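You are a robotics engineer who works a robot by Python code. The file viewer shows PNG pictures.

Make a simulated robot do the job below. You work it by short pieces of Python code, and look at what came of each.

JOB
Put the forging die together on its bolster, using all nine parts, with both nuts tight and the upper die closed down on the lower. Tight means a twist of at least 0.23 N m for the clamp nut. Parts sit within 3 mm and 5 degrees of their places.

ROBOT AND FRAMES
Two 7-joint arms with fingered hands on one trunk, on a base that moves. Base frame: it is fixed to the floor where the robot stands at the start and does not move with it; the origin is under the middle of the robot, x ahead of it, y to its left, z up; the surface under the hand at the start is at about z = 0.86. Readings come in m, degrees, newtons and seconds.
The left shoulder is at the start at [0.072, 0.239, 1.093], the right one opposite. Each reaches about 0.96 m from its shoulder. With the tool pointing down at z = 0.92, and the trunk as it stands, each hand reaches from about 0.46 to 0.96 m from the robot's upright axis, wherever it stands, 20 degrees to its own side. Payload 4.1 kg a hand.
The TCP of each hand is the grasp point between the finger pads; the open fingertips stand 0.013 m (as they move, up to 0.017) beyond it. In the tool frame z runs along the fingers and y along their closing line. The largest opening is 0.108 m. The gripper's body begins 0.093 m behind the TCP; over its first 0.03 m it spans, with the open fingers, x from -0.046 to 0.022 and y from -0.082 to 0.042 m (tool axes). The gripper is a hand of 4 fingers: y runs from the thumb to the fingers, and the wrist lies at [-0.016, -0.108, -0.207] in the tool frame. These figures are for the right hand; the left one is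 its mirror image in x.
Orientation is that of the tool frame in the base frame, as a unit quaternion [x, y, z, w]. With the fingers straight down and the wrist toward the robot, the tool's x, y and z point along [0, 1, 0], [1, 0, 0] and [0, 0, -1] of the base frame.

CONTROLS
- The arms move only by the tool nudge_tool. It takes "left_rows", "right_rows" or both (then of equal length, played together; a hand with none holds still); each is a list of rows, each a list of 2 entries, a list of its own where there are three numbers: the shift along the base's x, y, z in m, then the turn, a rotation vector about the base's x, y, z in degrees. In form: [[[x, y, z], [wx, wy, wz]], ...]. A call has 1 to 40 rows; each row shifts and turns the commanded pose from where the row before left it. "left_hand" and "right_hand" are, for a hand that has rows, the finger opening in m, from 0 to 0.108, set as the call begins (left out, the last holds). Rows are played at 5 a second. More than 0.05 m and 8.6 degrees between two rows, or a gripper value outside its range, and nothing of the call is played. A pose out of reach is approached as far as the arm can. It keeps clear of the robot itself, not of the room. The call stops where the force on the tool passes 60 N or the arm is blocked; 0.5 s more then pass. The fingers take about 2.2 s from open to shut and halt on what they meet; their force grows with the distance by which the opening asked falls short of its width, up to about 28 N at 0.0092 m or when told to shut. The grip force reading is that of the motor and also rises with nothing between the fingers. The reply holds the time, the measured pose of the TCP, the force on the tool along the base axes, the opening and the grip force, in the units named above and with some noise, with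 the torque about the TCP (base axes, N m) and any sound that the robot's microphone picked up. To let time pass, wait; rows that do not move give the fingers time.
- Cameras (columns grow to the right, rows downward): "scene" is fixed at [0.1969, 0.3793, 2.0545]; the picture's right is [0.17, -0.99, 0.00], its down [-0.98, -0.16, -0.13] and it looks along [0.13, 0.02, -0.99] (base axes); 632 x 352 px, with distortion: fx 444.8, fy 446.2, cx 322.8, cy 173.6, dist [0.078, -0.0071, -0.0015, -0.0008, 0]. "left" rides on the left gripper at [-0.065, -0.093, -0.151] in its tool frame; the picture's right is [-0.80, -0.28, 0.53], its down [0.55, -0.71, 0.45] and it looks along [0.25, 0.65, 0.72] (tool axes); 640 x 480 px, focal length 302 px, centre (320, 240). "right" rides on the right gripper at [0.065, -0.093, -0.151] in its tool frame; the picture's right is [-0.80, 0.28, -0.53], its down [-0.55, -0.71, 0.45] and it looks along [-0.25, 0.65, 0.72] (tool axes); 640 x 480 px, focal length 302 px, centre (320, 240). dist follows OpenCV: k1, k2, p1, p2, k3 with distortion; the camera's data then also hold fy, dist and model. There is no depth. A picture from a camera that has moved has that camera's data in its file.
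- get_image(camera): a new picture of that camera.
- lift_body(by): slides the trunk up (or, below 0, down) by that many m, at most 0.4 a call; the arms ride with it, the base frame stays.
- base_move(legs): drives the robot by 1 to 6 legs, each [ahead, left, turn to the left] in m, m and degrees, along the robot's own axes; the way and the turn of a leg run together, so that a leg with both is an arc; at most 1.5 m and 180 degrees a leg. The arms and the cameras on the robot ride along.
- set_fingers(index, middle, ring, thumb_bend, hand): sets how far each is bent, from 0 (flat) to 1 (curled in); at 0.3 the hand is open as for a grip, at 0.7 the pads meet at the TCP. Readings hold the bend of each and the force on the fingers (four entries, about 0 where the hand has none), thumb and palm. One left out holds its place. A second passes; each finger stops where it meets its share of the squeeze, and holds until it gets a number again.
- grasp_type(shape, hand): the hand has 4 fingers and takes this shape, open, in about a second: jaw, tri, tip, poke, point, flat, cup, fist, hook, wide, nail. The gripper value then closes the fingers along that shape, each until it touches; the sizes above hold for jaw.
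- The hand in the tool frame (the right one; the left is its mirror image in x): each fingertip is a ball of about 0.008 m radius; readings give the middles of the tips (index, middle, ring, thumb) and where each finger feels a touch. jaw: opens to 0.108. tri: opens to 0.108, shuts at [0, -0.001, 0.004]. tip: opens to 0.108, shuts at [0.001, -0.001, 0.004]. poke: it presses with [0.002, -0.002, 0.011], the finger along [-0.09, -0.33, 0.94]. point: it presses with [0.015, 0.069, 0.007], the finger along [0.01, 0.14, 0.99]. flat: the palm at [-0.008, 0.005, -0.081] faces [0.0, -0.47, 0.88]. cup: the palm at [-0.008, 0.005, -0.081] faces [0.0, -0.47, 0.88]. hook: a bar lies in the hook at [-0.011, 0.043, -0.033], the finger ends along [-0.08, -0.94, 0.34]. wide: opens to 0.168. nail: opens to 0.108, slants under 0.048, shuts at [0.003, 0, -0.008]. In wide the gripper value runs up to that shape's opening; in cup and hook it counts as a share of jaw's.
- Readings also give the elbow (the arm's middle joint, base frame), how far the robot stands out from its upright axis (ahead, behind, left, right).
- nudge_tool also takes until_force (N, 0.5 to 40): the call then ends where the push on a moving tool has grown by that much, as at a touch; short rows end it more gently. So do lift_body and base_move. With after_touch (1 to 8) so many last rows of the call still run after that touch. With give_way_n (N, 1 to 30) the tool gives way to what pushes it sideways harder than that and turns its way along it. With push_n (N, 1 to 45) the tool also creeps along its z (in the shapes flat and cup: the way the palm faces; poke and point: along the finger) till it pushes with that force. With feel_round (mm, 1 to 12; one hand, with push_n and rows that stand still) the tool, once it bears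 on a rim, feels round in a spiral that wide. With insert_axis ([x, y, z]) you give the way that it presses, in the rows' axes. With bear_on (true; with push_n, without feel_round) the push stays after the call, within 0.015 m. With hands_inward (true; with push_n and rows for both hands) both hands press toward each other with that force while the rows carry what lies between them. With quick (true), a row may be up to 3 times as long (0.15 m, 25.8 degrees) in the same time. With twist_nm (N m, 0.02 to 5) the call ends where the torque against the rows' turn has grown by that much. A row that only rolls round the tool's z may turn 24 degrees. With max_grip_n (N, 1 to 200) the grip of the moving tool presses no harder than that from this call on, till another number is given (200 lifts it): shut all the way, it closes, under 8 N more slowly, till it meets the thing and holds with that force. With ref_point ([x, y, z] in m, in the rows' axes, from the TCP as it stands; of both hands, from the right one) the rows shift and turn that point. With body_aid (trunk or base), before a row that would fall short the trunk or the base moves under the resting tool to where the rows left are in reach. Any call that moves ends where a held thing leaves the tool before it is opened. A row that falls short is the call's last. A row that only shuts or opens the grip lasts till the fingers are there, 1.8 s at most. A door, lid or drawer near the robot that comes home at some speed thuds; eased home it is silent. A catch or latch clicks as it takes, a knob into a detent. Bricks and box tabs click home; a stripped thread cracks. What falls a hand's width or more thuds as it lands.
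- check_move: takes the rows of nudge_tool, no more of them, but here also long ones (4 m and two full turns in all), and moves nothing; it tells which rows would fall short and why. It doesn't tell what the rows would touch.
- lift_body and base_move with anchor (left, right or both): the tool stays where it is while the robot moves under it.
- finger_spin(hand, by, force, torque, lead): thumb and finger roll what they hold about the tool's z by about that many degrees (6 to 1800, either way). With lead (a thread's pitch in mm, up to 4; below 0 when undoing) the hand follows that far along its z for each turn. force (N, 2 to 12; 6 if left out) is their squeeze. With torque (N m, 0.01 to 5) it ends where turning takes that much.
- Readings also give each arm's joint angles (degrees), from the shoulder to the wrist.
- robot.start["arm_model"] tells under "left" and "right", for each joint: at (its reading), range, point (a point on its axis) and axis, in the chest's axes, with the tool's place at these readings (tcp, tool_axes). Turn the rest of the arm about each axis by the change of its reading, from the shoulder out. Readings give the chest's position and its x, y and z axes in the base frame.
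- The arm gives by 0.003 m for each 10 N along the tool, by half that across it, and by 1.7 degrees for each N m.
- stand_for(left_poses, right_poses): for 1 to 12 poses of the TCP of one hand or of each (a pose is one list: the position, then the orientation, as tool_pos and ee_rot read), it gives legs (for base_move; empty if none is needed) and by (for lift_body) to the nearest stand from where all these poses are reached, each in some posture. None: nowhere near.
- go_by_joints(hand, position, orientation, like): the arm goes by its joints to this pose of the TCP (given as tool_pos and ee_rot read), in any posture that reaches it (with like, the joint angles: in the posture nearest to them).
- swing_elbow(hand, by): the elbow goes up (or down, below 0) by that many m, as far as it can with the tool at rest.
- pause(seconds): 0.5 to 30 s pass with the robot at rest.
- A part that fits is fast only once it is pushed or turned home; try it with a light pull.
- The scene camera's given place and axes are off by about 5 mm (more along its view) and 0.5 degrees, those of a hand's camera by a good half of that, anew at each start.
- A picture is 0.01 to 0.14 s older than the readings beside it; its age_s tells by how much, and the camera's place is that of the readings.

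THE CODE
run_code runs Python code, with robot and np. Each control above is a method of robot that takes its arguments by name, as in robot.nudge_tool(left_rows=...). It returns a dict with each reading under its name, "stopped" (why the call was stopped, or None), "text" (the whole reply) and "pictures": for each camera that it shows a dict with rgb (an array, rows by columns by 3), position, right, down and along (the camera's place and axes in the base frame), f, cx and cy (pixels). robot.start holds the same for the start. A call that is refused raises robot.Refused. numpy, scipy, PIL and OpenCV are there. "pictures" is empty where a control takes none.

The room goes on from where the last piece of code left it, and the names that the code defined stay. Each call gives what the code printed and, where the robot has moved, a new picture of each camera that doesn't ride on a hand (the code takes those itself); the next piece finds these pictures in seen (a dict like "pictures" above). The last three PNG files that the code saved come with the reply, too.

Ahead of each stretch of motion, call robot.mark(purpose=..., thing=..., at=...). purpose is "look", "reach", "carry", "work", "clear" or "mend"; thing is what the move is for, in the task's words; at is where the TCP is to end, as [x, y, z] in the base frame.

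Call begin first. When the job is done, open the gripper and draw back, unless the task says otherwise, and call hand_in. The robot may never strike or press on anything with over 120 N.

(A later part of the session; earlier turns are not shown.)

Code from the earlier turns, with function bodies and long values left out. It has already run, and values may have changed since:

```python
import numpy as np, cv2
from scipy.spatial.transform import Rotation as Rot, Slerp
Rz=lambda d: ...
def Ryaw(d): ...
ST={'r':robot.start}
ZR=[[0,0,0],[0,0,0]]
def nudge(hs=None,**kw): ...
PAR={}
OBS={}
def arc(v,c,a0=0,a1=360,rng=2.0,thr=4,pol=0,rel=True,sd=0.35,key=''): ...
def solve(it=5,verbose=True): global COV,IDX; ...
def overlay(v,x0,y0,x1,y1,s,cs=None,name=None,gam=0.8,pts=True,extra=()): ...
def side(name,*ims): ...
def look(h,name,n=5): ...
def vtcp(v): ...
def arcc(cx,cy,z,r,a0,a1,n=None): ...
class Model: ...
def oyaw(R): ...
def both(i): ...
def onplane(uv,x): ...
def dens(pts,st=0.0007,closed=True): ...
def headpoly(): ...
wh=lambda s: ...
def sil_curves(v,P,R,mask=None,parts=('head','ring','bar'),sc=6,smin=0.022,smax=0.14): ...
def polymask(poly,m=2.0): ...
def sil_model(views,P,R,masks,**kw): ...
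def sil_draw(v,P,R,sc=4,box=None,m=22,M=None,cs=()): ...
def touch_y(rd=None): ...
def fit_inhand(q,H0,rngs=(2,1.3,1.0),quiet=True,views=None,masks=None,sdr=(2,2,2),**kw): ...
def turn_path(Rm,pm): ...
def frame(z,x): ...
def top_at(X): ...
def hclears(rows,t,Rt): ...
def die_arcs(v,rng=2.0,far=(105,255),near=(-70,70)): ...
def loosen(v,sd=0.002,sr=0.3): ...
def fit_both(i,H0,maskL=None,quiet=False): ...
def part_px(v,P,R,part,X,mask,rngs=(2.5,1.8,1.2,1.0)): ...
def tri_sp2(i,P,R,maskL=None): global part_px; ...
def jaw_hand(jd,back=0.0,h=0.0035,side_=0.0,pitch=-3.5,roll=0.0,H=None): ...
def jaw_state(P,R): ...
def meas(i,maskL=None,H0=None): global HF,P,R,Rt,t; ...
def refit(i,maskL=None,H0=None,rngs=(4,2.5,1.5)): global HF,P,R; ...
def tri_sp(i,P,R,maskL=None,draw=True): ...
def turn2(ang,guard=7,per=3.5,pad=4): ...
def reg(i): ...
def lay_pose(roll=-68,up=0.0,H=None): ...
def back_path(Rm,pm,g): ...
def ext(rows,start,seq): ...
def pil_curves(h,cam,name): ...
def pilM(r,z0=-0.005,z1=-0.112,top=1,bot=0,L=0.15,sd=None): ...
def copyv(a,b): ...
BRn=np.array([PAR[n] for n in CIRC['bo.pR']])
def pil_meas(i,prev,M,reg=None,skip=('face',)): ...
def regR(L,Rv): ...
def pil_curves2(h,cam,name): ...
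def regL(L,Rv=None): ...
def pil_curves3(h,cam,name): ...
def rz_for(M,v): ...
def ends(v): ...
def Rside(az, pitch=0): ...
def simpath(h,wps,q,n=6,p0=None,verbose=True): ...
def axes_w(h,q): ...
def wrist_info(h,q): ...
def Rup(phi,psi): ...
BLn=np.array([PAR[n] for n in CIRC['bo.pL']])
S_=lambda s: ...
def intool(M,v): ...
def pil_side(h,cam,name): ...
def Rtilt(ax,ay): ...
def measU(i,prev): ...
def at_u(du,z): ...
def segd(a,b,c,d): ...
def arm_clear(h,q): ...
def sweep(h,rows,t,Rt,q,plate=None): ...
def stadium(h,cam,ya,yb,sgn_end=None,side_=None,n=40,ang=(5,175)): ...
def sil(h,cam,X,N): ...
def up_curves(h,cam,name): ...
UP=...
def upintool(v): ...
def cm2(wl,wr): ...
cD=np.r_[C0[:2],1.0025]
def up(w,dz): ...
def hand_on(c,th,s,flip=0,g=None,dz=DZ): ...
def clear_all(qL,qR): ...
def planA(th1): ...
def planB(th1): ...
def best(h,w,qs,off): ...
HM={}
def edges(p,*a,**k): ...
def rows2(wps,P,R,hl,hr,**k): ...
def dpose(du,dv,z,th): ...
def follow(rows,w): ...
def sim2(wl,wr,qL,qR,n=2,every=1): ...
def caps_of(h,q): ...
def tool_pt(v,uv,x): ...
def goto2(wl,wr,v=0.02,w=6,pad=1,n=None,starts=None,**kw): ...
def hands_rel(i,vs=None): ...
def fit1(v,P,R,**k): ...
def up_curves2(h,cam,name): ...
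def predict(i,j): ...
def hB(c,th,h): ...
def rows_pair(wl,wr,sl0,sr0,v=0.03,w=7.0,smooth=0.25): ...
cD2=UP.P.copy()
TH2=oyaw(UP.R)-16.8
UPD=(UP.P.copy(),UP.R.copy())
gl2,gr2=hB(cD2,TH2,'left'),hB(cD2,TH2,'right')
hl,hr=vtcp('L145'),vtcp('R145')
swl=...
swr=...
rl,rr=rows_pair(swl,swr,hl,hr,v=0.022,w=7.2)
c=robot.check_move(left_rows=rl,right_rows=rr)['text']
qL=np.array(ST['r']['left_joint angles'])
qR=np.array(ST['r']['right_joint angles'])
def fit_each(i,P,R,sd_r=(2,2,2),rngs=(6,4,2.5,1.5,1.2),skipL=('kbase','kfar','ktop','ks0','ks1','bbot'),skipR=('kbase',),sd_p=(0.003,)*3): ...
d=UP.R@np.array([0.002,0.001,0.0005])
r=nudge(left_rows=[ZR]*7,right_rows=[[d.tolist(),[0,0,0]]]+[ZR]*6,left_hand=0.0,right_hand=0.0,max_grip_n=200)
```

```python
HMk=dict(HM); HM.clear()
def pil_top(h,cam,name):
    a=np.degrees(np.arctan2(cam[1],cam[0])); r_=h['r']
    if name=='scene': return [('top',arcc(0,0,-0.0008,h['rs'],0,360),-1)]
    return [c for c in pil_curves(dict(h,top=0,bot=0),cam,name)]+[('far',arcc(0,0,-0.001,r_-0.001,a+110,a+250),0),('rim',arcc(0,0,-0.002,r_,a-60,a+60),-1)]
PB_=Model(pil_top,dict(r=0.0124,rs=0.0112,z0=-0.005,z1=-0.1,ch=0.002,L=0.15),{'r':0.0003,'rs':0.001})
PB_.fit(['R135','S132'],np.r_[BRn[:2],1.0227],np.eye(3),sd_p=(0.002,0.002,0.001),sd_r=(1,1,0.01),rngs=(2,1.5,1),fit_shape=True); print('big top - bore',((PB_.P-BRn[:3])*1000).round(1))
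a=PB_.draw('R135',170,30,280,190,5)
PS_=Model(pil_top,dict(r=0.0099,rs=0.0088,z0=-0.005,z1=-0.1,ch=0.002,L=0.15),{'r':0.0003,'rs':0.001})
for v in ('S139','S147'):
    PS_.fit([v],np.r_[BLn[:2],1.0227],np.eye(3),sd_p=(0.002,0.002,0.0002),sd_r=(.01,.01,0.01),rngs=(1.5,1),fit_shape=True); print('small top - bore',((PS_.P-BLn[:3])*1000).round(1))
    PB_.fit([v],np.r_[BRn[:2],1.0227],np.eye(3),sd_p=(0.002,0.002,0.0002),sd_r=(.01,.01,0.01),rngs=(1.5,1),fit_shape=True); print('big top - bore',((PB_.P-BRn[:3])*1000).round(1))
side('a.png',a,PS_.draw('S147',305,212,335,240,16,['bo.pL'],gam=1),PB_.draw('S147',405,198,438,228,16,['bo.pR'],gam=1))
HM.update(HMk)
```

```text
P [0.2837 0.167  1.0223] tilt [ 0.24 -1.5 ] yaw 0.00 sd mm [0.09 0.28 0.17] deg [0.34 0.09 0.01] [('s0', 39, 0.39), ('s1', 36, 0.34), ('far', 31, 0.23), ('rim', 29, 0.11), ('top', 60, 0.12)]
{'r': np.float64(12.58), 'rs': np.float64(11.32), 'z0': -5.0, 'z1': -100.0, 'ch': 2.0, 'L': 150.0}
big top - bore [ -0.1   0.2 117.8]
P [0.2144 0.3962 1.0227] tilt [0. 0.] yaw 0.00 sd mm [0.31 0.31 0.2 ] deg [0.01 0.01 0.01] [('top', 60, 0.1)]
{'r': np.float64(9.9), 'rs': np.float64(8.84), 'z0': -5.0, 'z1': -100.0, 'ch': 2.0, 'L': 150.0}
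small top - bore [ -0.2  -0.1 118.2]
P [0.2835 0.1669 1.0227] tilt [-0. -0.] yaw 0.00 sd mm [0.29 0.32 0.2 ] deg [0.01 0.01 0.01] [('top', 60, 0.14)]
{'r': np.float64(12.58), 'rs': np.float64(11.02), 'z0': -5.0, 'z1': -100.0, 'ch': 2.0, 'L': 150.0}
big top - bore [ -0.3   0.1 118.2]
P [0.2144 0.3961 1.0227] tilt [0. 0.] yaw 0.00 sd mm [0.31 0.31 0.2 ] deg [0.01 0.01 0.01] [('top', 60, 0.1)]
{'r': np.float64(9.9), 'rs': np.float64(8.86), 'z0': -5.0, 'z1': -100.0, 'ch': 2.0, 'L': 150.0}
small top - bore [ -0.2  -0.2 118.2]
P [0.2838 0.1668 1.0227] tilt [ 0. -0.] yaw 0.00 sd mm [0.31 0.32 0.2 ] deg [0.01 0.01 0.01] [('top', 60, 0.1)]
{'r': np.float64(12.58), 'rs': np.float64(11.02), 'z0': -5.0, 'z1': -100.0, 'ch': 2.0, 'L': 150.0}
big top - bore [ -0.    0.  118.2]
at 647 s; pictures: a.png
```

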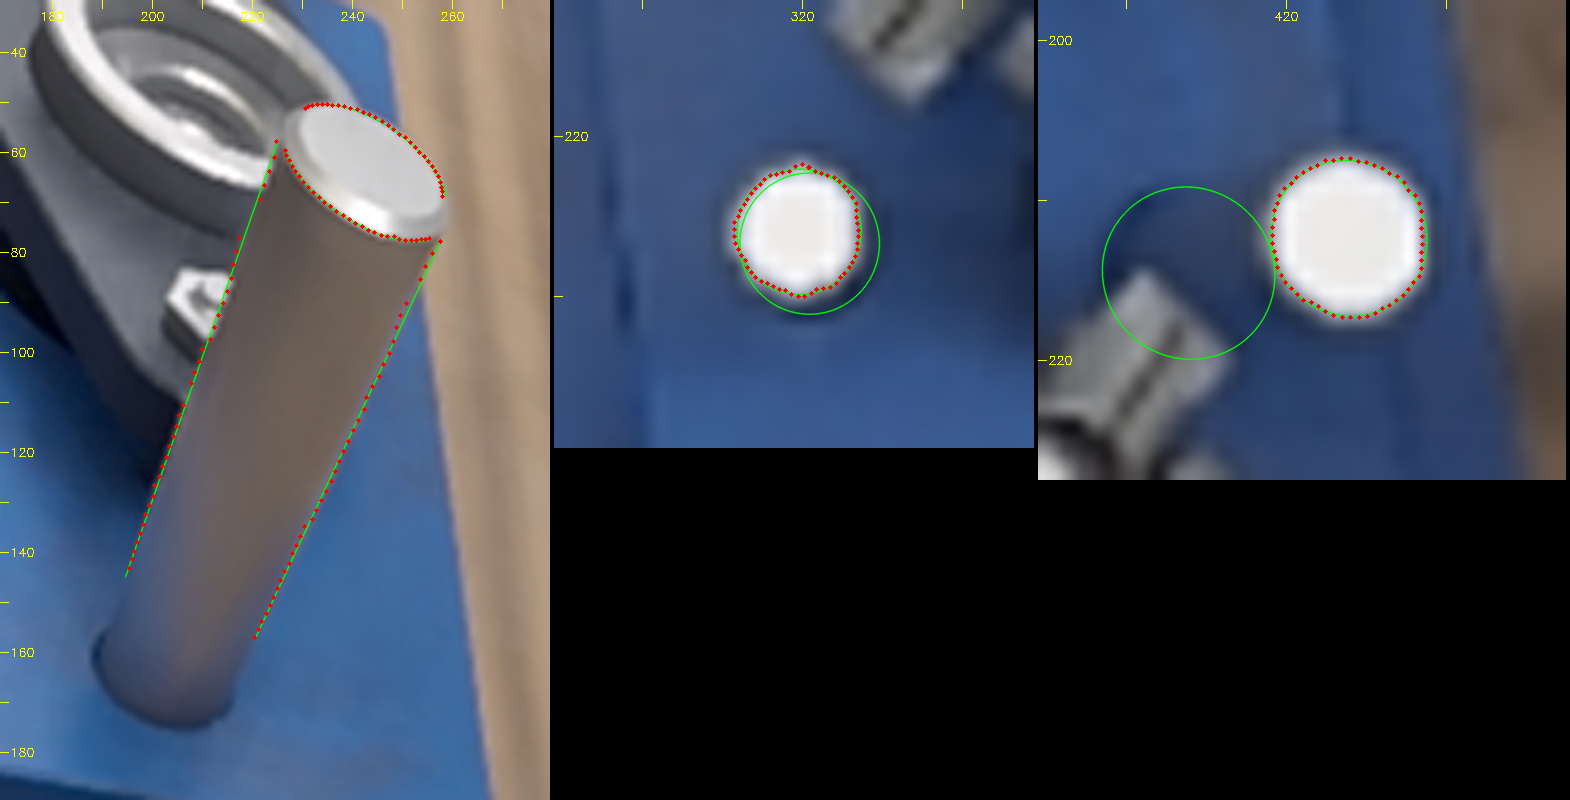

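```python
UP.P=np.array([0.2500,0.2823,1.0046]); UP.R=Rz(-33.7); hl,hr=vtcp('L148'),vtcp('R148'); th0=-33.7-16.8
robot.mark(purpose='carry',thing='upper die',at=hB(cD+[0,0,0.044],-180,'left')[0].round(3).tolist())
lift=[[[0,0,z],[0,0,0]] for z in (0.002,0.004,0.005,0.006)]
P1=UP.P+[0,0,0.017]; hl1,hr1=up(hl,0.017),up(hr,0.017)
wB=[dpose(0,0,1.045,th0-25),dpose(0,0,1.066,th0-65),dpose(0,0,1.068,th0-105),dpose(0,0,1.062,-180),dpose(0,0,1.05,-180)]
rl,rr=rows2(wB,P1,UP.R,hl1,hr1,v=0.008,w=5.5); print(len(rl),max(np.linalg.norm(x[1]) for x in rl))
c=robot.check_move(left_rows=lift+rl,right_rows=lift+rr)['text']; print(c)
qL=np.array(ST['r']['left_joint angles']); qR=np.array(ST['r']['right_joint angles'])
sim2(follow(lift+rl,hl),follow(lift+rr,hr),qL,qR,every=4)
if 'every row' in c:
    r=nudge(left_rows=lift,right_rows=lift)
    fl,fr=r['left_wrist_force'][2],r['right_wrist_force'][2]
    if r['stopped'] is None and fl<-9 and fr<-9:
        r=nudge(left_rows=rl+[ZR],right_rows=rr+[ZR])
both(149); look('scene','S149',8)
o=fit_each(149,*predict(148,149))
```

```text
31 5.418961447679018
every row is in reach
left fingertips at the last pose, as now bent (base frame): [[0.201, 0.355, 1.024], [0.212, 0.338, 1.025], [0.245, 0.33, 1.091], [0.255, 0.36, 1.026]]
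right fingertips at the last pose, as now bent (base frame): [[0.292, 0.224, 1.025], [0.292, 0.204, 1.025], [0.267, 0.179, 1.091], [0.244, 0.2, 1.026]]
L [ 37  39 -78 127  14 -66  53] 0 [0.   0.61 1.18] R [  85    9 -123   50  -13   57   63] 0 [0.26 0.04 1.36] ((0.016, 'Rfing', 0), (0.065, 'hand', 'cam'))
L [ 38  40 -78 129  16 -68  53] 0 [0.01 0.62 1.19] R [  87   10 -123   53  -13   57   64] 0 [0.26 0.04 1.37] ((0.021, 'Lfing', 1), (0.065, 'hand', 'cam'))
L [ 42  45 -79 131  23 -60  44] 0 [0.01 0.64 1.22] R [  88   16 -122   61  -12   47   72] 0 [0.27 0.01 1.39] ((0.039, 'Lfing', 1), (0.065, 'hand', 'cam'))
L [ 52  54 -85 133  42 -45  22] 0 [0.03 0.67 1.3 ] R [  90   25 -122   76  -11   28   86] 0 [ 0.28 -0.04  1.42] ((0.074, 'Lfing', 1), (0.065, 'hand', 'cam'))
L [ 67  58 -94 131  73 -34 -14] 0 [0.06 0.68 1.38] R [  93   31 -126   90   -8    8  100] 0 [ 0.28 -0.08  1.46] ((0.059, 'Lthumb', 0), (0.065, 'hand', 'cam'))
L [ 72  57 -90 124 105 -45 -55] 0 [0.07 0.67 1.4 ] R [  97   34 -131  104   -2  -14  112] 0 [ 0.28 -0.1   1.49] ((0.032, 'Lthumb', 0), (0.065, 'hand', 'cam'))
L [ 72  53 -87 114 116 -62 -81] 0 [0.09 0.65 1.39] R [  99   34 -133  115    7  -37  123] 0 [ 0.28 -0.09  1.5 ] ((0.011, 'Rthumb', 1), (0.065, 'hand', 'cam'))
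L [  74   47  -86  105  118  -77 -101] 0 [0.12 0.62 1.39] R [  98   31 -131  124   18  -58  136] 0 [ 0.28 -0.07  1.49] ((0.02, 'Rthumb', 1), (0.065, 'hand', 'cam'))
L [  74   44  -87  101  117  -82 -109] 0 [0.13 0.6  1.38] R [  96   28 -130  125   23  -66  142] 0 [ 0.28 -0.06  1.47] ((0.021, 'Lfing', 0), (0.065, 'hand', 'cam'))
L [  74   43  -87  100  116  -82 -109] 0 [0.13 0.6  1.38] R [  96   28 -130  125   23  -66  142] 0 [ 0.28 -0.06  1.47] ((0.021, 'Lfing', 0), (0.065, 'hand', 'cam'))
t 649.1 stopped: None
left pos [0.205, 0.2205, 0.9999] yaw -34.05 tilt [-0.15 -0.21] F [-1.9, -0.6, -15.2] M [0.14, 0.25, 0.24] open 0.0364 grip 27.8
   ff [17.5, 11.4, 0.0, 0.0, 26.2, 0.1] tips [[-0.0094, 0.0282, 0.0036], [0.01, 0.0216, 0.0025], [0.0264, -0.0039, -0.071], [0.0013, -0.0256, 0.0021]] 
   q [37.7, 39.0, -77.5, 129.1, 14.3, -69.3, 53.9] elbow [0.0011, 0.6117, 1.1801]
right pos [0.2946, 0.3426, 0.9988] yaw 145.79 tilt [ 0.42 -0.3 ] F [2.8, 0.5, -14.1] M [-0.2, -0.24, -0.01] open 0.0359 grip 28.1
   ff [15.9, 11.1, 0.1, 0.0, 23.8, 0.0] tips [[0.009, 0.0276, 0.0046], [-0.0098, 0.0218, 0.0023], [-0.0275, -0.0045, -0.0706], [-0.0007, -0.0246, 0.002]] 
   q [87.2, 11.5, -122.4, 55.7, -14.5, 54.7, 64.9] elbow [0.2597, 0.0306, 1.3848]
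  | left_touch: [[-0.0095, 0.0309, -0.0073], [0.0093, 0.0292, -0.0069], -, [0.0013, -0.0237, -0.008]]
  | right_touch: [[0.0098, 0.0312, -0.0093], [-0.0091, 0.0303, -0.008], -, [-0.0008, -0.0232, -0.0088]]
  | left joints allow a turn about the tool's z of: [100.0, -60.0]
  | right joints allow a turn about the tool's z of: [70.0, -50.0]
t 656.0 stopped: None
left pos [0.2323, 0.3538, 1.0285] yaw -163.58 tilt [0.32 0.05] F [-0.5, -2.9, -15.5] M [0.14, -0.16, 0.11] open 0.0358 grip 28.1
   ff [14.8, 12.3, 0.1, 0.0, 24.1, 0.1] tips [[-0.0094, 0.0282, 0.0036], [0.0092, 0.0208, 0.0022], [0.0264, -0.0039, -0.071], [0.0005, -0.023, 0.0025]] 
   q [74.1, 42.8, -89.7, 100.2, 116.0, -78.8, -109.6] elbow [0.1294, 0.5982, 1.3959]
right pos [0.2652, 0.2067, 1.0282] yaw 15.60 tilt [-0.73 -0.02] F [0.7, 3.1, -13.6] M [-0.11, 0.18, -0.26] open 0.0341 grip 27.9
   ff [18.0, 9.0, 0.0, 0.1, 23.7, 0.1] tips [[0.0095, 0.027, 0.0042], [-0.0086, 0.0222, 0.0041], [-0.0275, -0.0045, -0.0706], [-0.0008, -0.0226, 0.0017]] 
   q [89.7, 29.5, -126.0, 124.4, 22.3, -69.8, 137.6] elbow [0.2801, -0.0714, 1.4554]
  | left_touch: [[-0.0098, 0.0307, -0.0097], [0.0087, 0.0299, -0.0079], -, [0.001, -0.0224, -0.0093]]
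  | right_touch: [[0.0103, 0.0306, -0.0096], [-0.007, 0.0312, -0.0095], -, [-0.0015, -0.0231, -0.0092]]
  | left joints allow a turn about the tool's z of: [100.0, -80.0]
  | right joints allow a turn about the tool's z of: [70.0, -190.0]
L149 tcp [0.2338 0.3528 1.0286] vs reading (mm) [ 1.5 -1.   0.1] deg [-0.24  0.05 -0.01] sd 0.0
R149 tcp [0.2668 0.2062 1.0282] vs reading (mm) [ 1.6 -0.5  0. ] deg [-0.09 -0.09  0.06] sd 0.0
P [0.2494 0.2809 1.0555] tilt [1.07 0.47] yaw -163.84 sd mm [0.13 0.11 0.36] deg [0.23 0.16 0.11] [('hole', 42, 0.51), ('e1', 8, 0.11), ('e-1', 15, 0.11), ('f-1', 5, 0.56), ('etop', 13, 0.11), ('end', 40, 0.33)]
L149 tcp in die frame [ -4.9 -74.3 -26.7] rot [0.11 1.37 0.25]
P [0.2481 0.2806 1.0548] tilt [0.08 0.13] yaw -163.73 sd mm [0.06 0.05 0.09] deg [0.09 0.06 0.07] [('e1', 17, 0.25), ('f1', 10, 0.49), ('e-1', 8, 0.27), ('f-1', 10, 0.43), ('etop', 45, 0.22), ('kfar', 36, 0.45), ('ktop', 42, 0.28), ('ks0', 25, 0.08), ('ks1', 17, 0.19), ('bbot', 51, 0.5)]
R149 tcp in die frame [  3.6  76.1 -26.7] rot [-0.18 -0.53 -0.62]
mean [0.2487 0.2807 1.0552] tilt [0.58 0.3 ] yaw -163.78
at 656 s; pictures: scene, a.png
```

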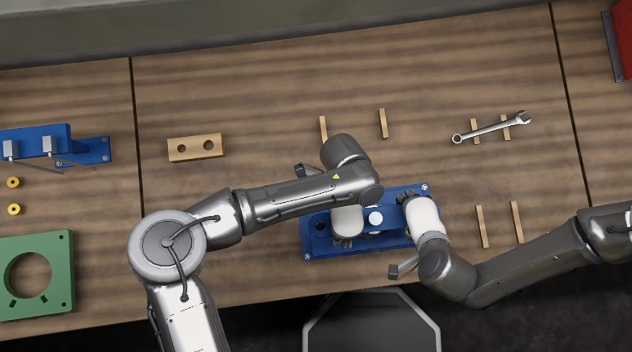

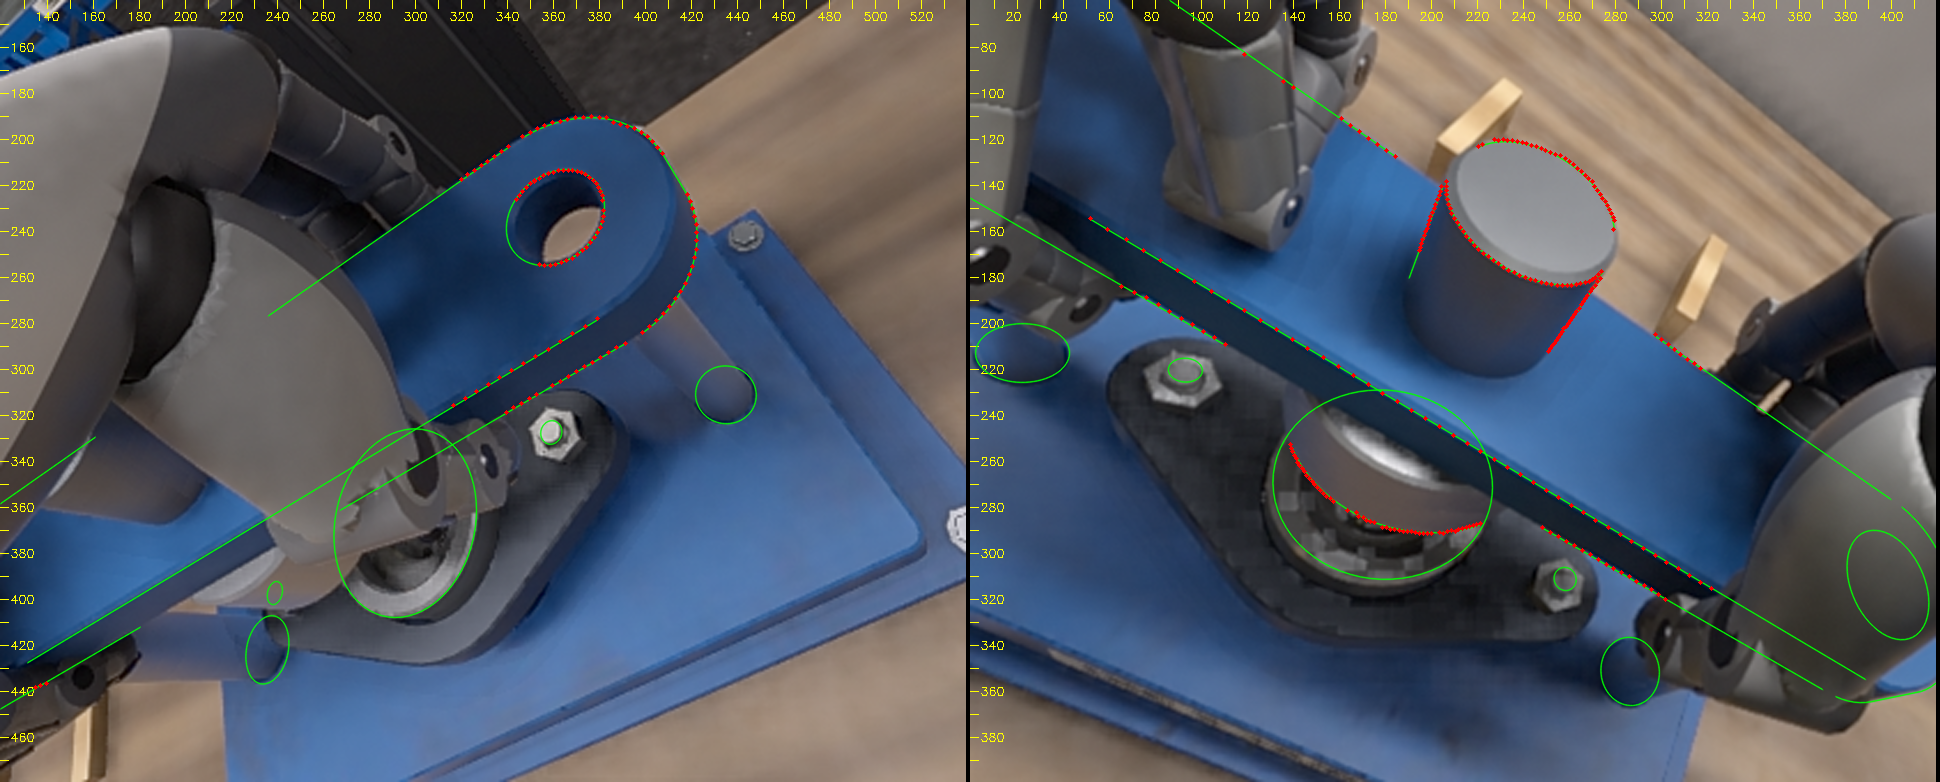

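```python
def reg_final(i):
    L,Rv=f'L{i}',f'R{i}'; loosen(L,0.0015,0.15); loosen(Rv,0.0015,0.15)
    for k in range(2):
        rg=(2.5,1.2)[k]
        arc(L,'st.L',100,260,rg,pol=-1); arc(L,'st.L',-60,60,rg,pol=-1,key='n'); arc(L,'d3.near',-70,20,rg,pol=-1)
        arc(Rv,'st.L',100,260,rg,pol=-1); arc(Rv,'st.L',-60,60,rg,pol=-1,key='n'); arc(Rv,'st.R',100,260,rg,pol=-1); arc(Rv,'d3.near',-70,50,rg,pol=-1)
        solve(3,7 if k else False)
reg_final(149)
side('a.png',overlay('L149',260,290,460,420,5,['st.L','d3.near','bo.pL'],gam=0.6),overlay('R149',70,200,290,340,4.2,['st.L','st.R','d3.near','bo.pR'],gam=0.6))
side('b.png',overlay('S149',295,190,440,255,11,[],gam=0.7))
```

```text
L149/st.L:0.29(11) L149/st.L:0.17(8) L149/d3.near:0.16(33) R149/st.L:0.84(3) R149/st.L:0.45(8) R149/st.R:0.63(6) R149/d3.near:0.55(27)
at 656 s; pictures: a.png, b.png
```

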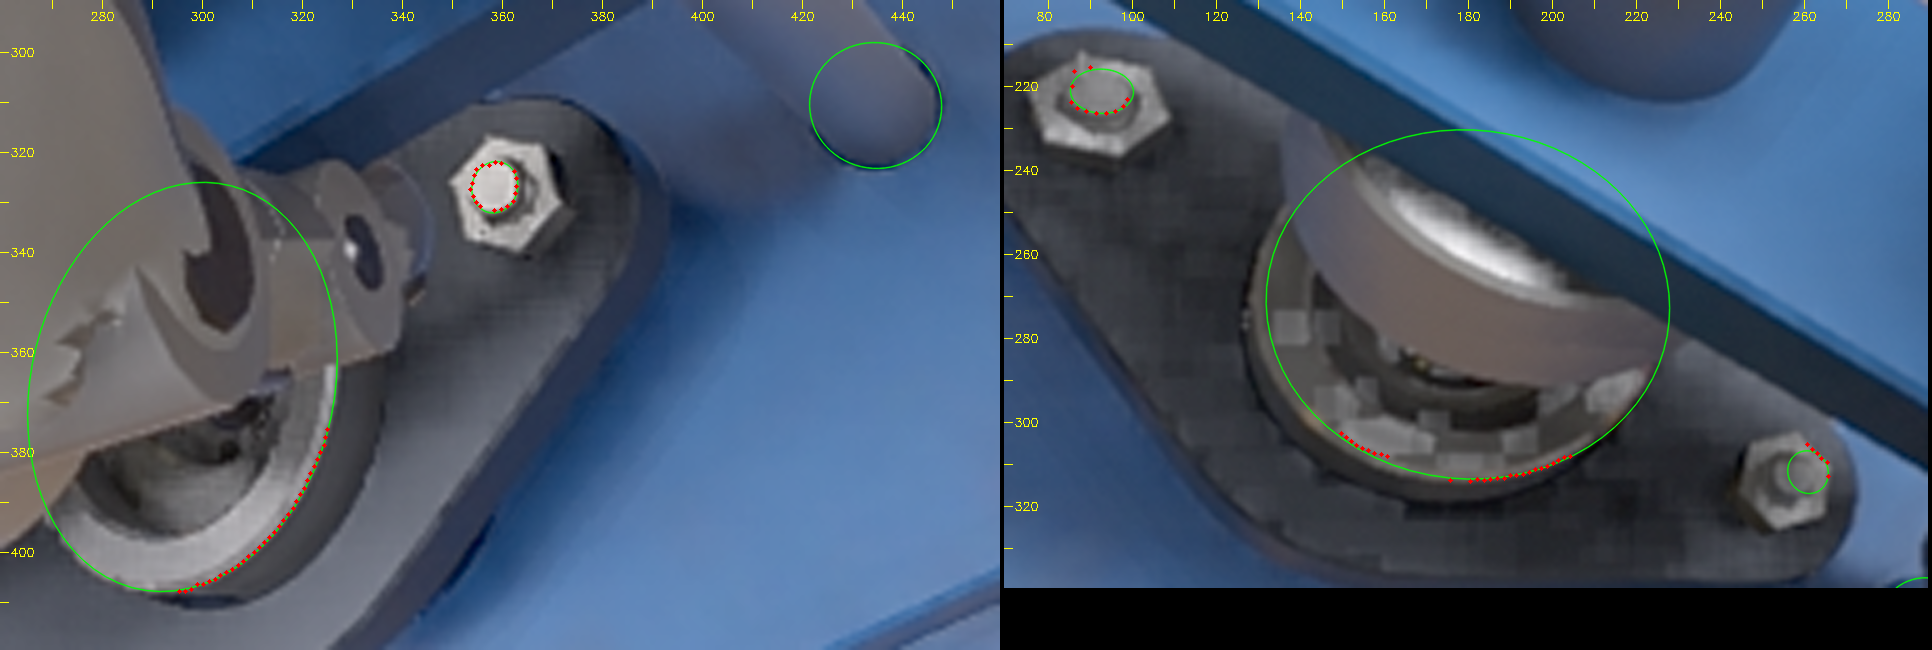

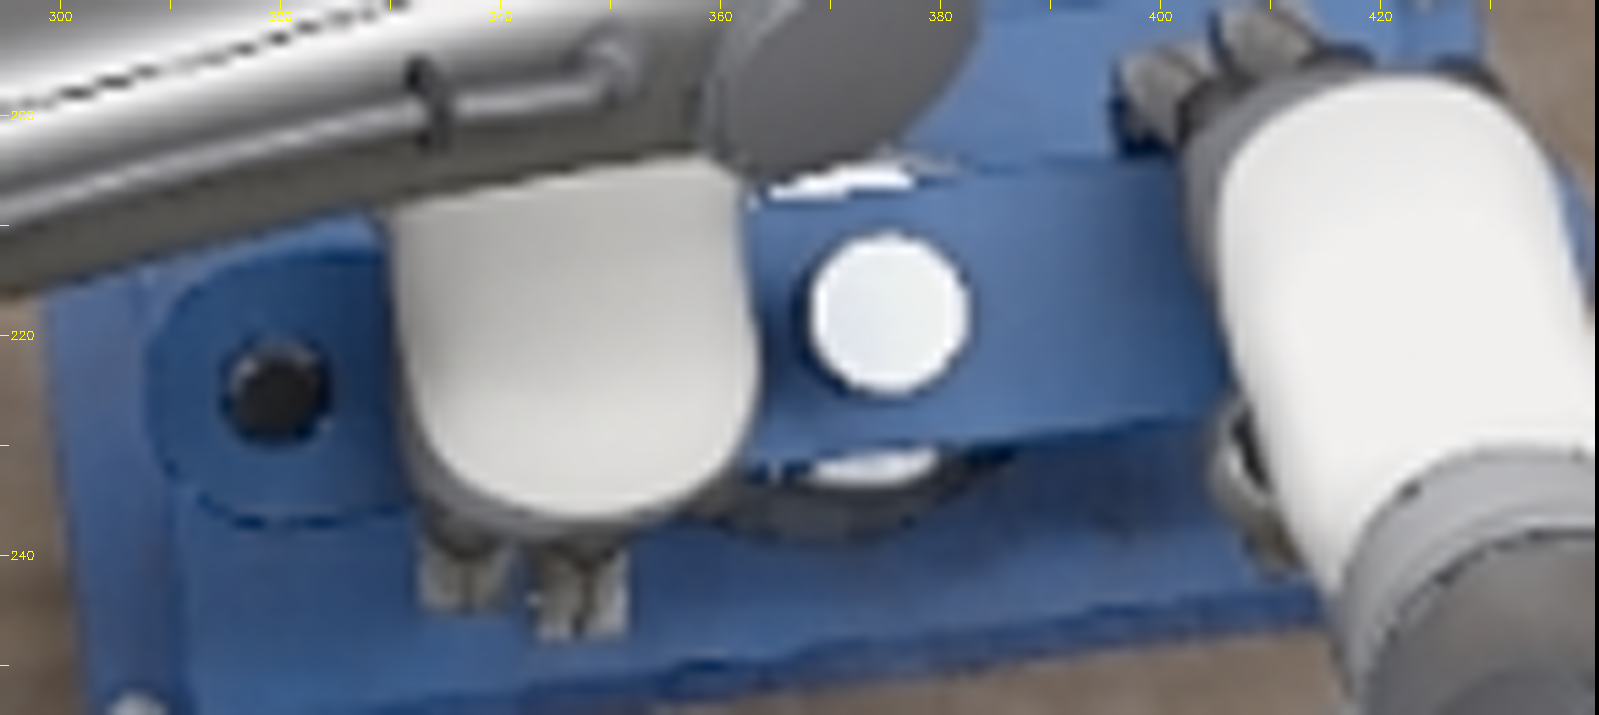

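```python
for k in [k for k in OBS if k[0]=='R149']: del OBS[k]
for n in ('t0','t1','t2','r0','r1','r2'): PAR[f'R149.{n}']=0
arc('R149','st.L',-70,70,2.0,pol=-1,key='n'); arc('R149','st.R',-80,80,2.0,pol=-1,key='n'); solve(3,2)
def up_curves3(h,cam,name):
    if name!='scene': return up_curves2(h,cam,name)
    o=[('sk',arcc(0,0,h['hk'],h['rk']-0.0008,0,360),-1),('sh',arcc(0,-h['d'],-h['c'],h['rs']+0.0003,0,360),1),('send',sil(h,cam,*stadium(h,cam,0,0,-1)),1)]
    for s_ in (1,-1): o.append((f'se{s_}',sil(h,cam,*stadium(h,cam,0.025,0.058,None,s_)),0))
    return o
UP.f=up_curves3; PT={'S':np.r_[0.2144,0.3962,1.0227],'B':np.r_[0.2837,0.1669,1.0227]}
def holes():
    o=[]
    for k,s_ in (('S',-1),('B',1)):
        X=UP.P+UP.R@[0,s_*0.11985,-0.018]; o.append(X-PT[k]); print(k,'hole mouth - pillar top (mm)',((X-PT[k])*1000).round(1))
    return o
SKL=('kbase','kfar','ktop','ks0','ks1','bbot','f1','f-1')
P0,R0=UP.P.copy(),UP.R.copy()
UP.fit(['S149'],P0,R0,sd_p=(0.003,0.003,0.0005),sd_r=(0.2,0.2,1),rngs=(1.5,1.2,1.0),thr=2); holes()
UP.fit(['R149'],P0,R0,sd_p=(0.003,)*3,sd_r=(1,1,1),rngs=(4,2,1.2),skip=('kbase',)); holes(); b=UP.draw('R149',0,60,420,400,2.3,cs=('st.L','st.R','d3.near'))
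UP.fit(['L149','S149'],P0,R0,sd_p=(0.003,)*3,sd_r=(0.5,0.5,1),rngs=(2,1.5,1.0),skip=SKL,thr=2); hs=holes()
side('a.png',UP.draw('L149',280,170,460,350,4.5),b); side('b.png',UP.draw('S149',295,190,440,255,11))
```

```text
R149/st.L:0.09(9) R149/st.R:0.25(10)
P [0.2494 0.2815 1.0553] tilt [0.5  0.19] yaw -163.37 sd mm [0.14 0.19 0.49] deg [0.19 0.18 0.11] [('sk', 60, 0.29), ('sh', 46, 0.38), ('send', 39, 0.27), ('se1', 40, 0.17), ('se-1', 36, 0.44)]
S hole mouth - pillar top (mm) [ 0.5  0.  14.5]
B hole mouth - pillar top (mm) [-0.2 -0.3 14.7]
P [0.2489 0.281  1.0547] tilt [0.07 0.09] yaw -163.79 sd mm [0.06 0.05 0.09] deg [0.09 0.06 0.07] [('e1', 17, 0.26), ('f1', 10, 0.49), ('e-1', 8, 0.27), ('f-1', 10, 0.42), ('etop', 45, 0.22), ('kfar', 36, 0.44), ('ktop', 42, 0.28), ('ks0', 25, 0.08), ('ks1', 17, 0.2), ('bbot', 51, 0.5)]
S hole mouth - pillar top (mm) [ 1.  -0.1 13.9]
B hole mouth - pillar top (mm) [-1.4 -1.  14.2]
P [0.2495 0.2811 1.056 ] tilt [-1.54  0.35] yaw -163.26 sd mm [0.01 0.07 0.49] deg [0.21 0.17 0.09] [('hole', 21, 0.43), ('e1', 8, 0.06), ('etop', 5, 0.28), ('end', 28, 0.49), ('sk', 60, 0.31), ('sh', 44, 0.4), ('send', 39, 0.34), ('se1', 40, 0.16), ('se-1', 35, 0.42)]
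S hole mouth - pillar top (mm) [ 1.1 -0.4 13.6]
B hole mouth - pillar top (mm) [ 0.8 -0.7 16.9]
at 656 s; pictures: a.png, b.png
```

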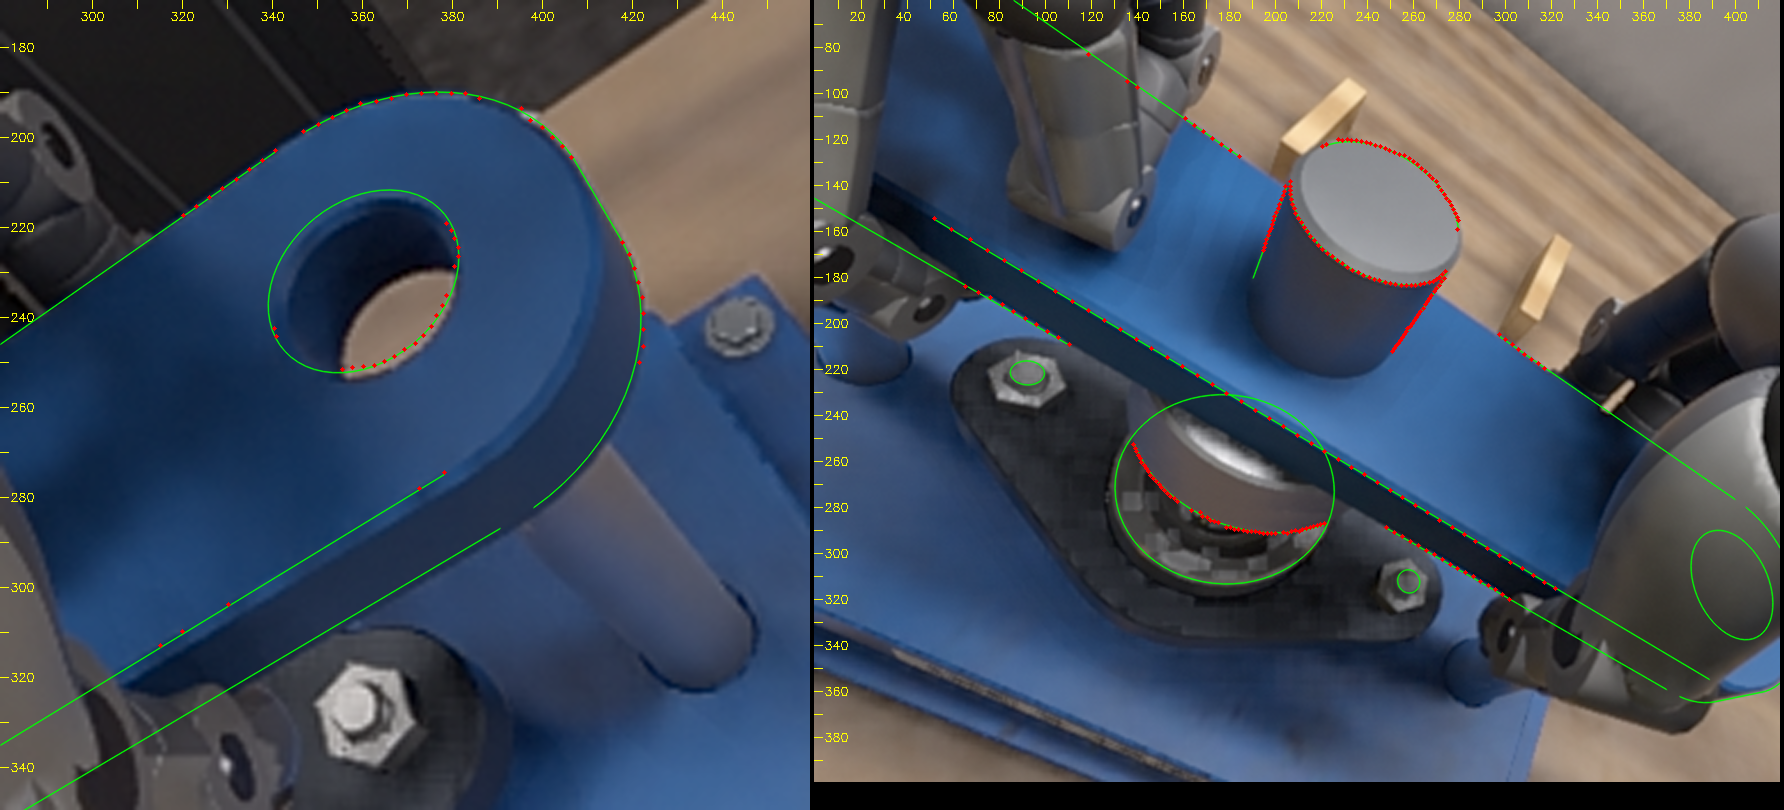

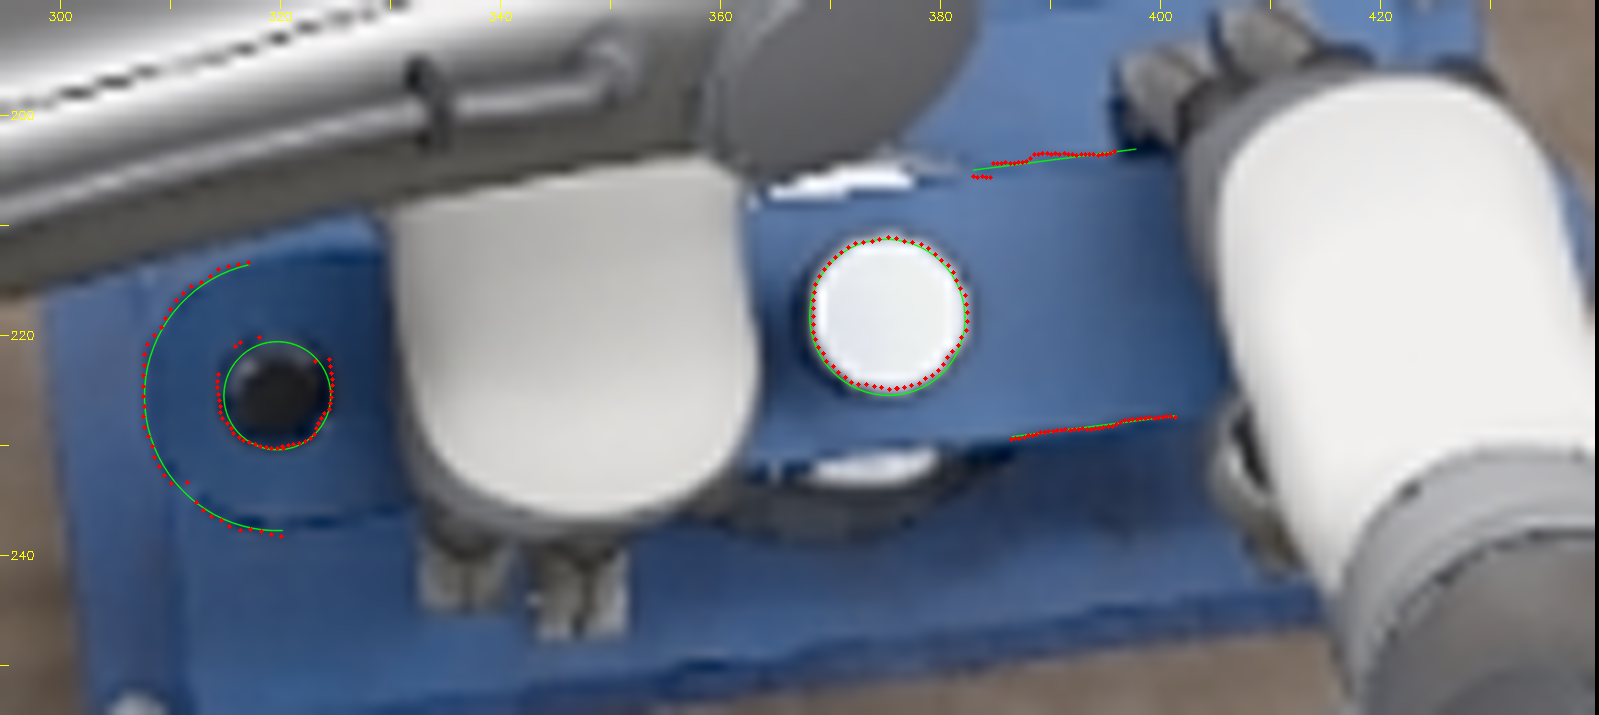

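```python
UP.P=np.array([0.2492,0.2812,1.055]); UP.R=Rtilt(0.2,0.1)@Rz(-163.55)
robot.mark(purpose='carry',thing='upper die',at=[0.232,0.354,0.978])
dn=[[[0,0,z],[0,0,0]] for z in (-0.004,-0.003,-0.003,-0.003,-0.003,-0.003,-0.003)]
r=nudge(left_rows=[[[-0.0004,0.0001,-0.003],[0,0,0.25]]]+dn,right_rows=[[[0.0004,0.0004,-0.003],[0,0,0.25]]]+dn,until_force=6)
both(150); look('scene','S150',8)
o=fit_each(150,*predict(149,150),sd_r=(1,1,1),skipL=SKL); holes()
```

```text
t 658.3 stopped: None
left pos [0.233, 0.355, 1.0052] yaw -163.33 tilt [ 0.34 -0.11] F [-0.5, -1.0, -14.9] M [0.08, -0.19, 0.12] open 0.0355 grip 28.1
   ff [15.7, 11.3, 0.0, 0.0, 24.4, 0.0] tips [[-0.0094, 0.0282, 0.0036], [0.0092, 0.0208, 0.0022], [0.0264, -0.0039, -0.071], [0.0005, -0.023, 0.0025]] 
   q [71.9, 41.5, -90.0, 98.1, 114.1, -78.2, -110.6] elbow [0.1274, 0.5905, 1.3817]
right pos [0.2666, 0.2079, 1.0056] yaw 16.10 tilt [-0.62 -0.25] F [2.1, 0.1, -14.1] M [-0.11, 0.2, -0.29] open 0.0341 grip 27.6
   ff [18.6, 9.0, 0.0, 0.0, 24.2, 0.1] tips [[0.0095, 0.027, 0.0042], [-0.0086, 0.0222, 0.0041], [-0.0275, -0.0045, -0.0706], [-0.0013, -0.0235, 0.0013]] 
   q [84.7, 29.3, -124.1, 121.6, 20.3, -70.9, 134.4] elbow [0.2798, -0.0845, 1.4216]
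  | left_touch: [[-0.0103, 0.0306, -0.0101], [0.0092, 0.0295, -0.0092], -, [0.0015, -0.023, -0.0099]]
  | right_touch: [[0.0115, 0.0312, -0.0087], [-0.0071, 0.0307, -0.0096], -, [-0.0002, -0.0239, -0.009]]
  | left joints allow a turn about the tool's z of: [100.0, -80.0]
  | right joints allow a turn about the tool's z of: [70.0, -190.0]
L150 tcp [0.2329 0.3532 1.0052] vs reading (mm) [-0.1 -1.8 -0. ] deg [-0.02  0.08 -0.08] sd 0.0
R150 tcp [0.2661 0.2072 1.0069] vs reading (mm) [-0.5 -0.7  1.3] deg [ 0.07 -0.04  0.04] sd 0.0
P [0.2493 0.2819 1.0325] tilt [1.12 0.56] yaw -163.77 sd mm [0.2  0.03 0.47] deg [0.22 0.17 0.11] [('hole', 43, 0.6), ('e1', 8, 0.14), ('e-1', 16, 0.35), ('etop', 13, 0.13), ('end', 40, 0.28)]
L150 tcp in die frame [ -5.1 -74.1 -26.9] rot [-0.02  1.44  0.36]
P [0.2482 0.2817 1.0327] tilt [0.26 0.26] yaw -163.37 sd mm [0.06 0.04 0.09] deg [0.   0.06 0.04] [('e1', 11, 0.35), ('f1', 7, 0.6), ('e-1', 8, 0.09), ('f-1', 9, 0.48), ('etop', 45, 0.16), ('kfar', 38, 0.41), ('ktop', 42, 0.29), ('ks0', 25, 0.09), ('ks1', 18, 0.24), ('bbot', 57, 0.41)]
R150 tcp in die frame [  3.7  76.1 -26.8] rot [-0.17 -0.29 -0.49]
mean [0.2487 0.2818 1.0326] tilt [0.69 0.41] yaw -163.57
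S hole mouth - pillar top (mm) [ 0.2  0.4 -8.5]
B hole mouth - pillar top (mm) [-1.3 -0.2 -7.7]
at 658 s; pictures: scene, a.png
```

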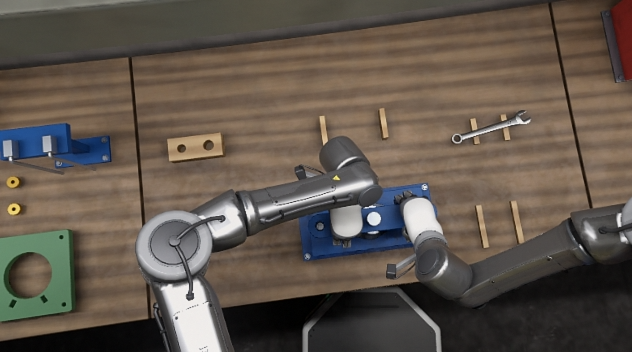

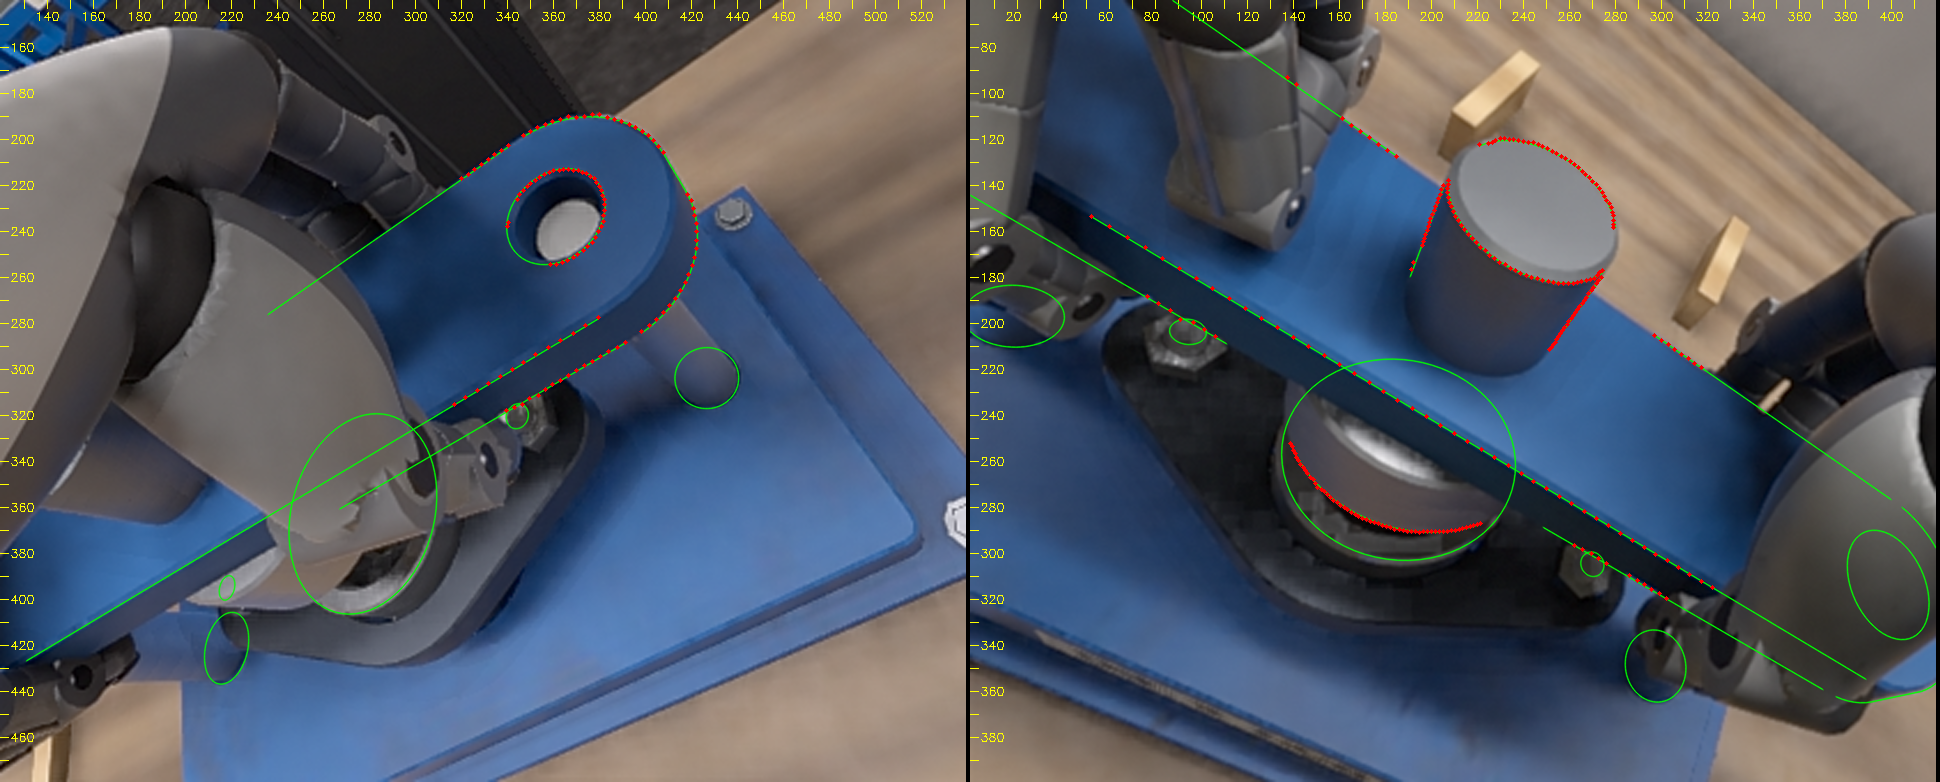

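```python
dn=[[[0,0,z],[0,0,0]] for z in (-0.004,)*6+(-0.002,)*7]
r=nudge(left_rows=dn,right_rows=dn,until_force=11)
both(151); look('scene','S151',8)
o=fit_each(151,*predict(150,151),sd_r=(1,1,1),skipL=SKL); holes()
```

```text
t 660.4 stopped: stopped in row 8 (right hand): the force on the tool changed by as much as was asked; the commanded pose now lies on the row's line, as far along as the tool got
left pos [0.2311, 0.354, 0.9826] yaw -163.33 tilt [ 0.37 -0.27] F [-0.3, -3.1, -13.8] M [0.07, -0.18, 0.04] open 0.035 grip 28.2
   ff [17.5, 10.2, 0.0, 0.1, 25.8, 0.1] tips [[-0.0094, 0.0282, 0.0036], [0.0099, 0.0209, 0.0027], [0.0264, -0.0039, -0.071], [0.0005, -0.023, 0.0025]] 
   q [70.3, 40.0, -90.8, 96.0, 112.6, -77.1, -111.8] elbow [0.1282, 0.5854, 1.3678]
right pos [0.2677, 0.2075, 0.9852] yaw 16.26 tilt [-0.5  -0.48] F [0.2, 3.9, -13.9] M [-0.2, 0.06, -0.2] open 0.0341 grip 27.5
   ff [17.5, 8.8, 2.6, 0.0, 24.6, 0.1] tips [[0.0095, 0.027, 0.0042], [-0.0086, 0.0222, 0.0041], [-0.0275, -0.0045, -0.0706], [-0.0013, -0.0235, 0.0013]] 
   q [82.1, 28.5, -124.4, 119.0, 18.7, -70.7, 133.8] elbow [0.275, -0.0869, 1.3981]
  | left_touch: [[-0.0094, 0.0325, -0.0099], [0.0085, 0.0303, -0.0087], -, [0.0009, -0.0221, -0.0087]]
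  | right_touch: [[0.0113, 0.0311, -0.0097], [-0.0079, 0.03, -0.0095], [-0.0349, 0.0129, -0.0337], [-0.0008, -0.0223, -0.0091]]
  | left joints allow a turn about the tool's z of: [100.0, -80.0]
  | right joints allow a turn about the tool's z of: [70.0, -190.0]
  | stopped in row 8 (right hand): the force on the tool changed by as much as was asked; the commanded pose now lies on the row's line, as far along as the tool got
L151 tcp [0.2333 0.353  0.983 ] vs reading (mm) [ 2.2 -1.   0.4] deg [ 0.06 -0.12  0.06] sd 0.0
R151 tcp [0.267  0.2071 0.9874] vs reading (mm) [-0.7 -0.4  2.2] deg [-0.08 -0.1   0.09] sd 0.0
P [0.2492 0.2816 1.0121] tilt [0.31 1.55] yaw -162.96 sd mm [0.5  0.21 0.84] deg [0.35 0.22 0.26] [('hole', 36, 0.51), ('e1', 8, 0.08), ('e-1', 9, 0.19), ('etop', 13, 0.1), ('end', 40, 0.25)]
L151 tcp in die frame [ -5.  -74.5 -27.4] rot [-1.05  1.16 -0.32]
P [0.2485 0.2816 1.0116] tilt [-0.24  1.  ] yaw -163.14 sd mm [0.06 0.05 0.09] deg [0.09 0.06 0.07] [('e1', 11, 0.25), ('f1', 8, 0.35), ('e-1', 8, 0.13), ('f-1', 10, 0.29), ('etop', 45, 0.12), ('kfar', 38, 0.46), ('ktop', 41, 0.32), ('ks0', 25, 0.09), ('ks1', 15, 0.16), ('bbot', 49, 0.26)]
R151 tcp in die frame [  3.4  76.1 -26.8] rot [-0.61 -0.49 -0.51]
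mean [0.2488 0.2816 1.0118] tilt [0.04 1.28] yaw -163.05
S hole mouth - pillar top (mm) [ -0.5  -0.4 -31.4]
B hole mouth - pillar top (mm) [  0.1  -0.3 -26.4]
at 660 s; pictures: scene, a.png
```

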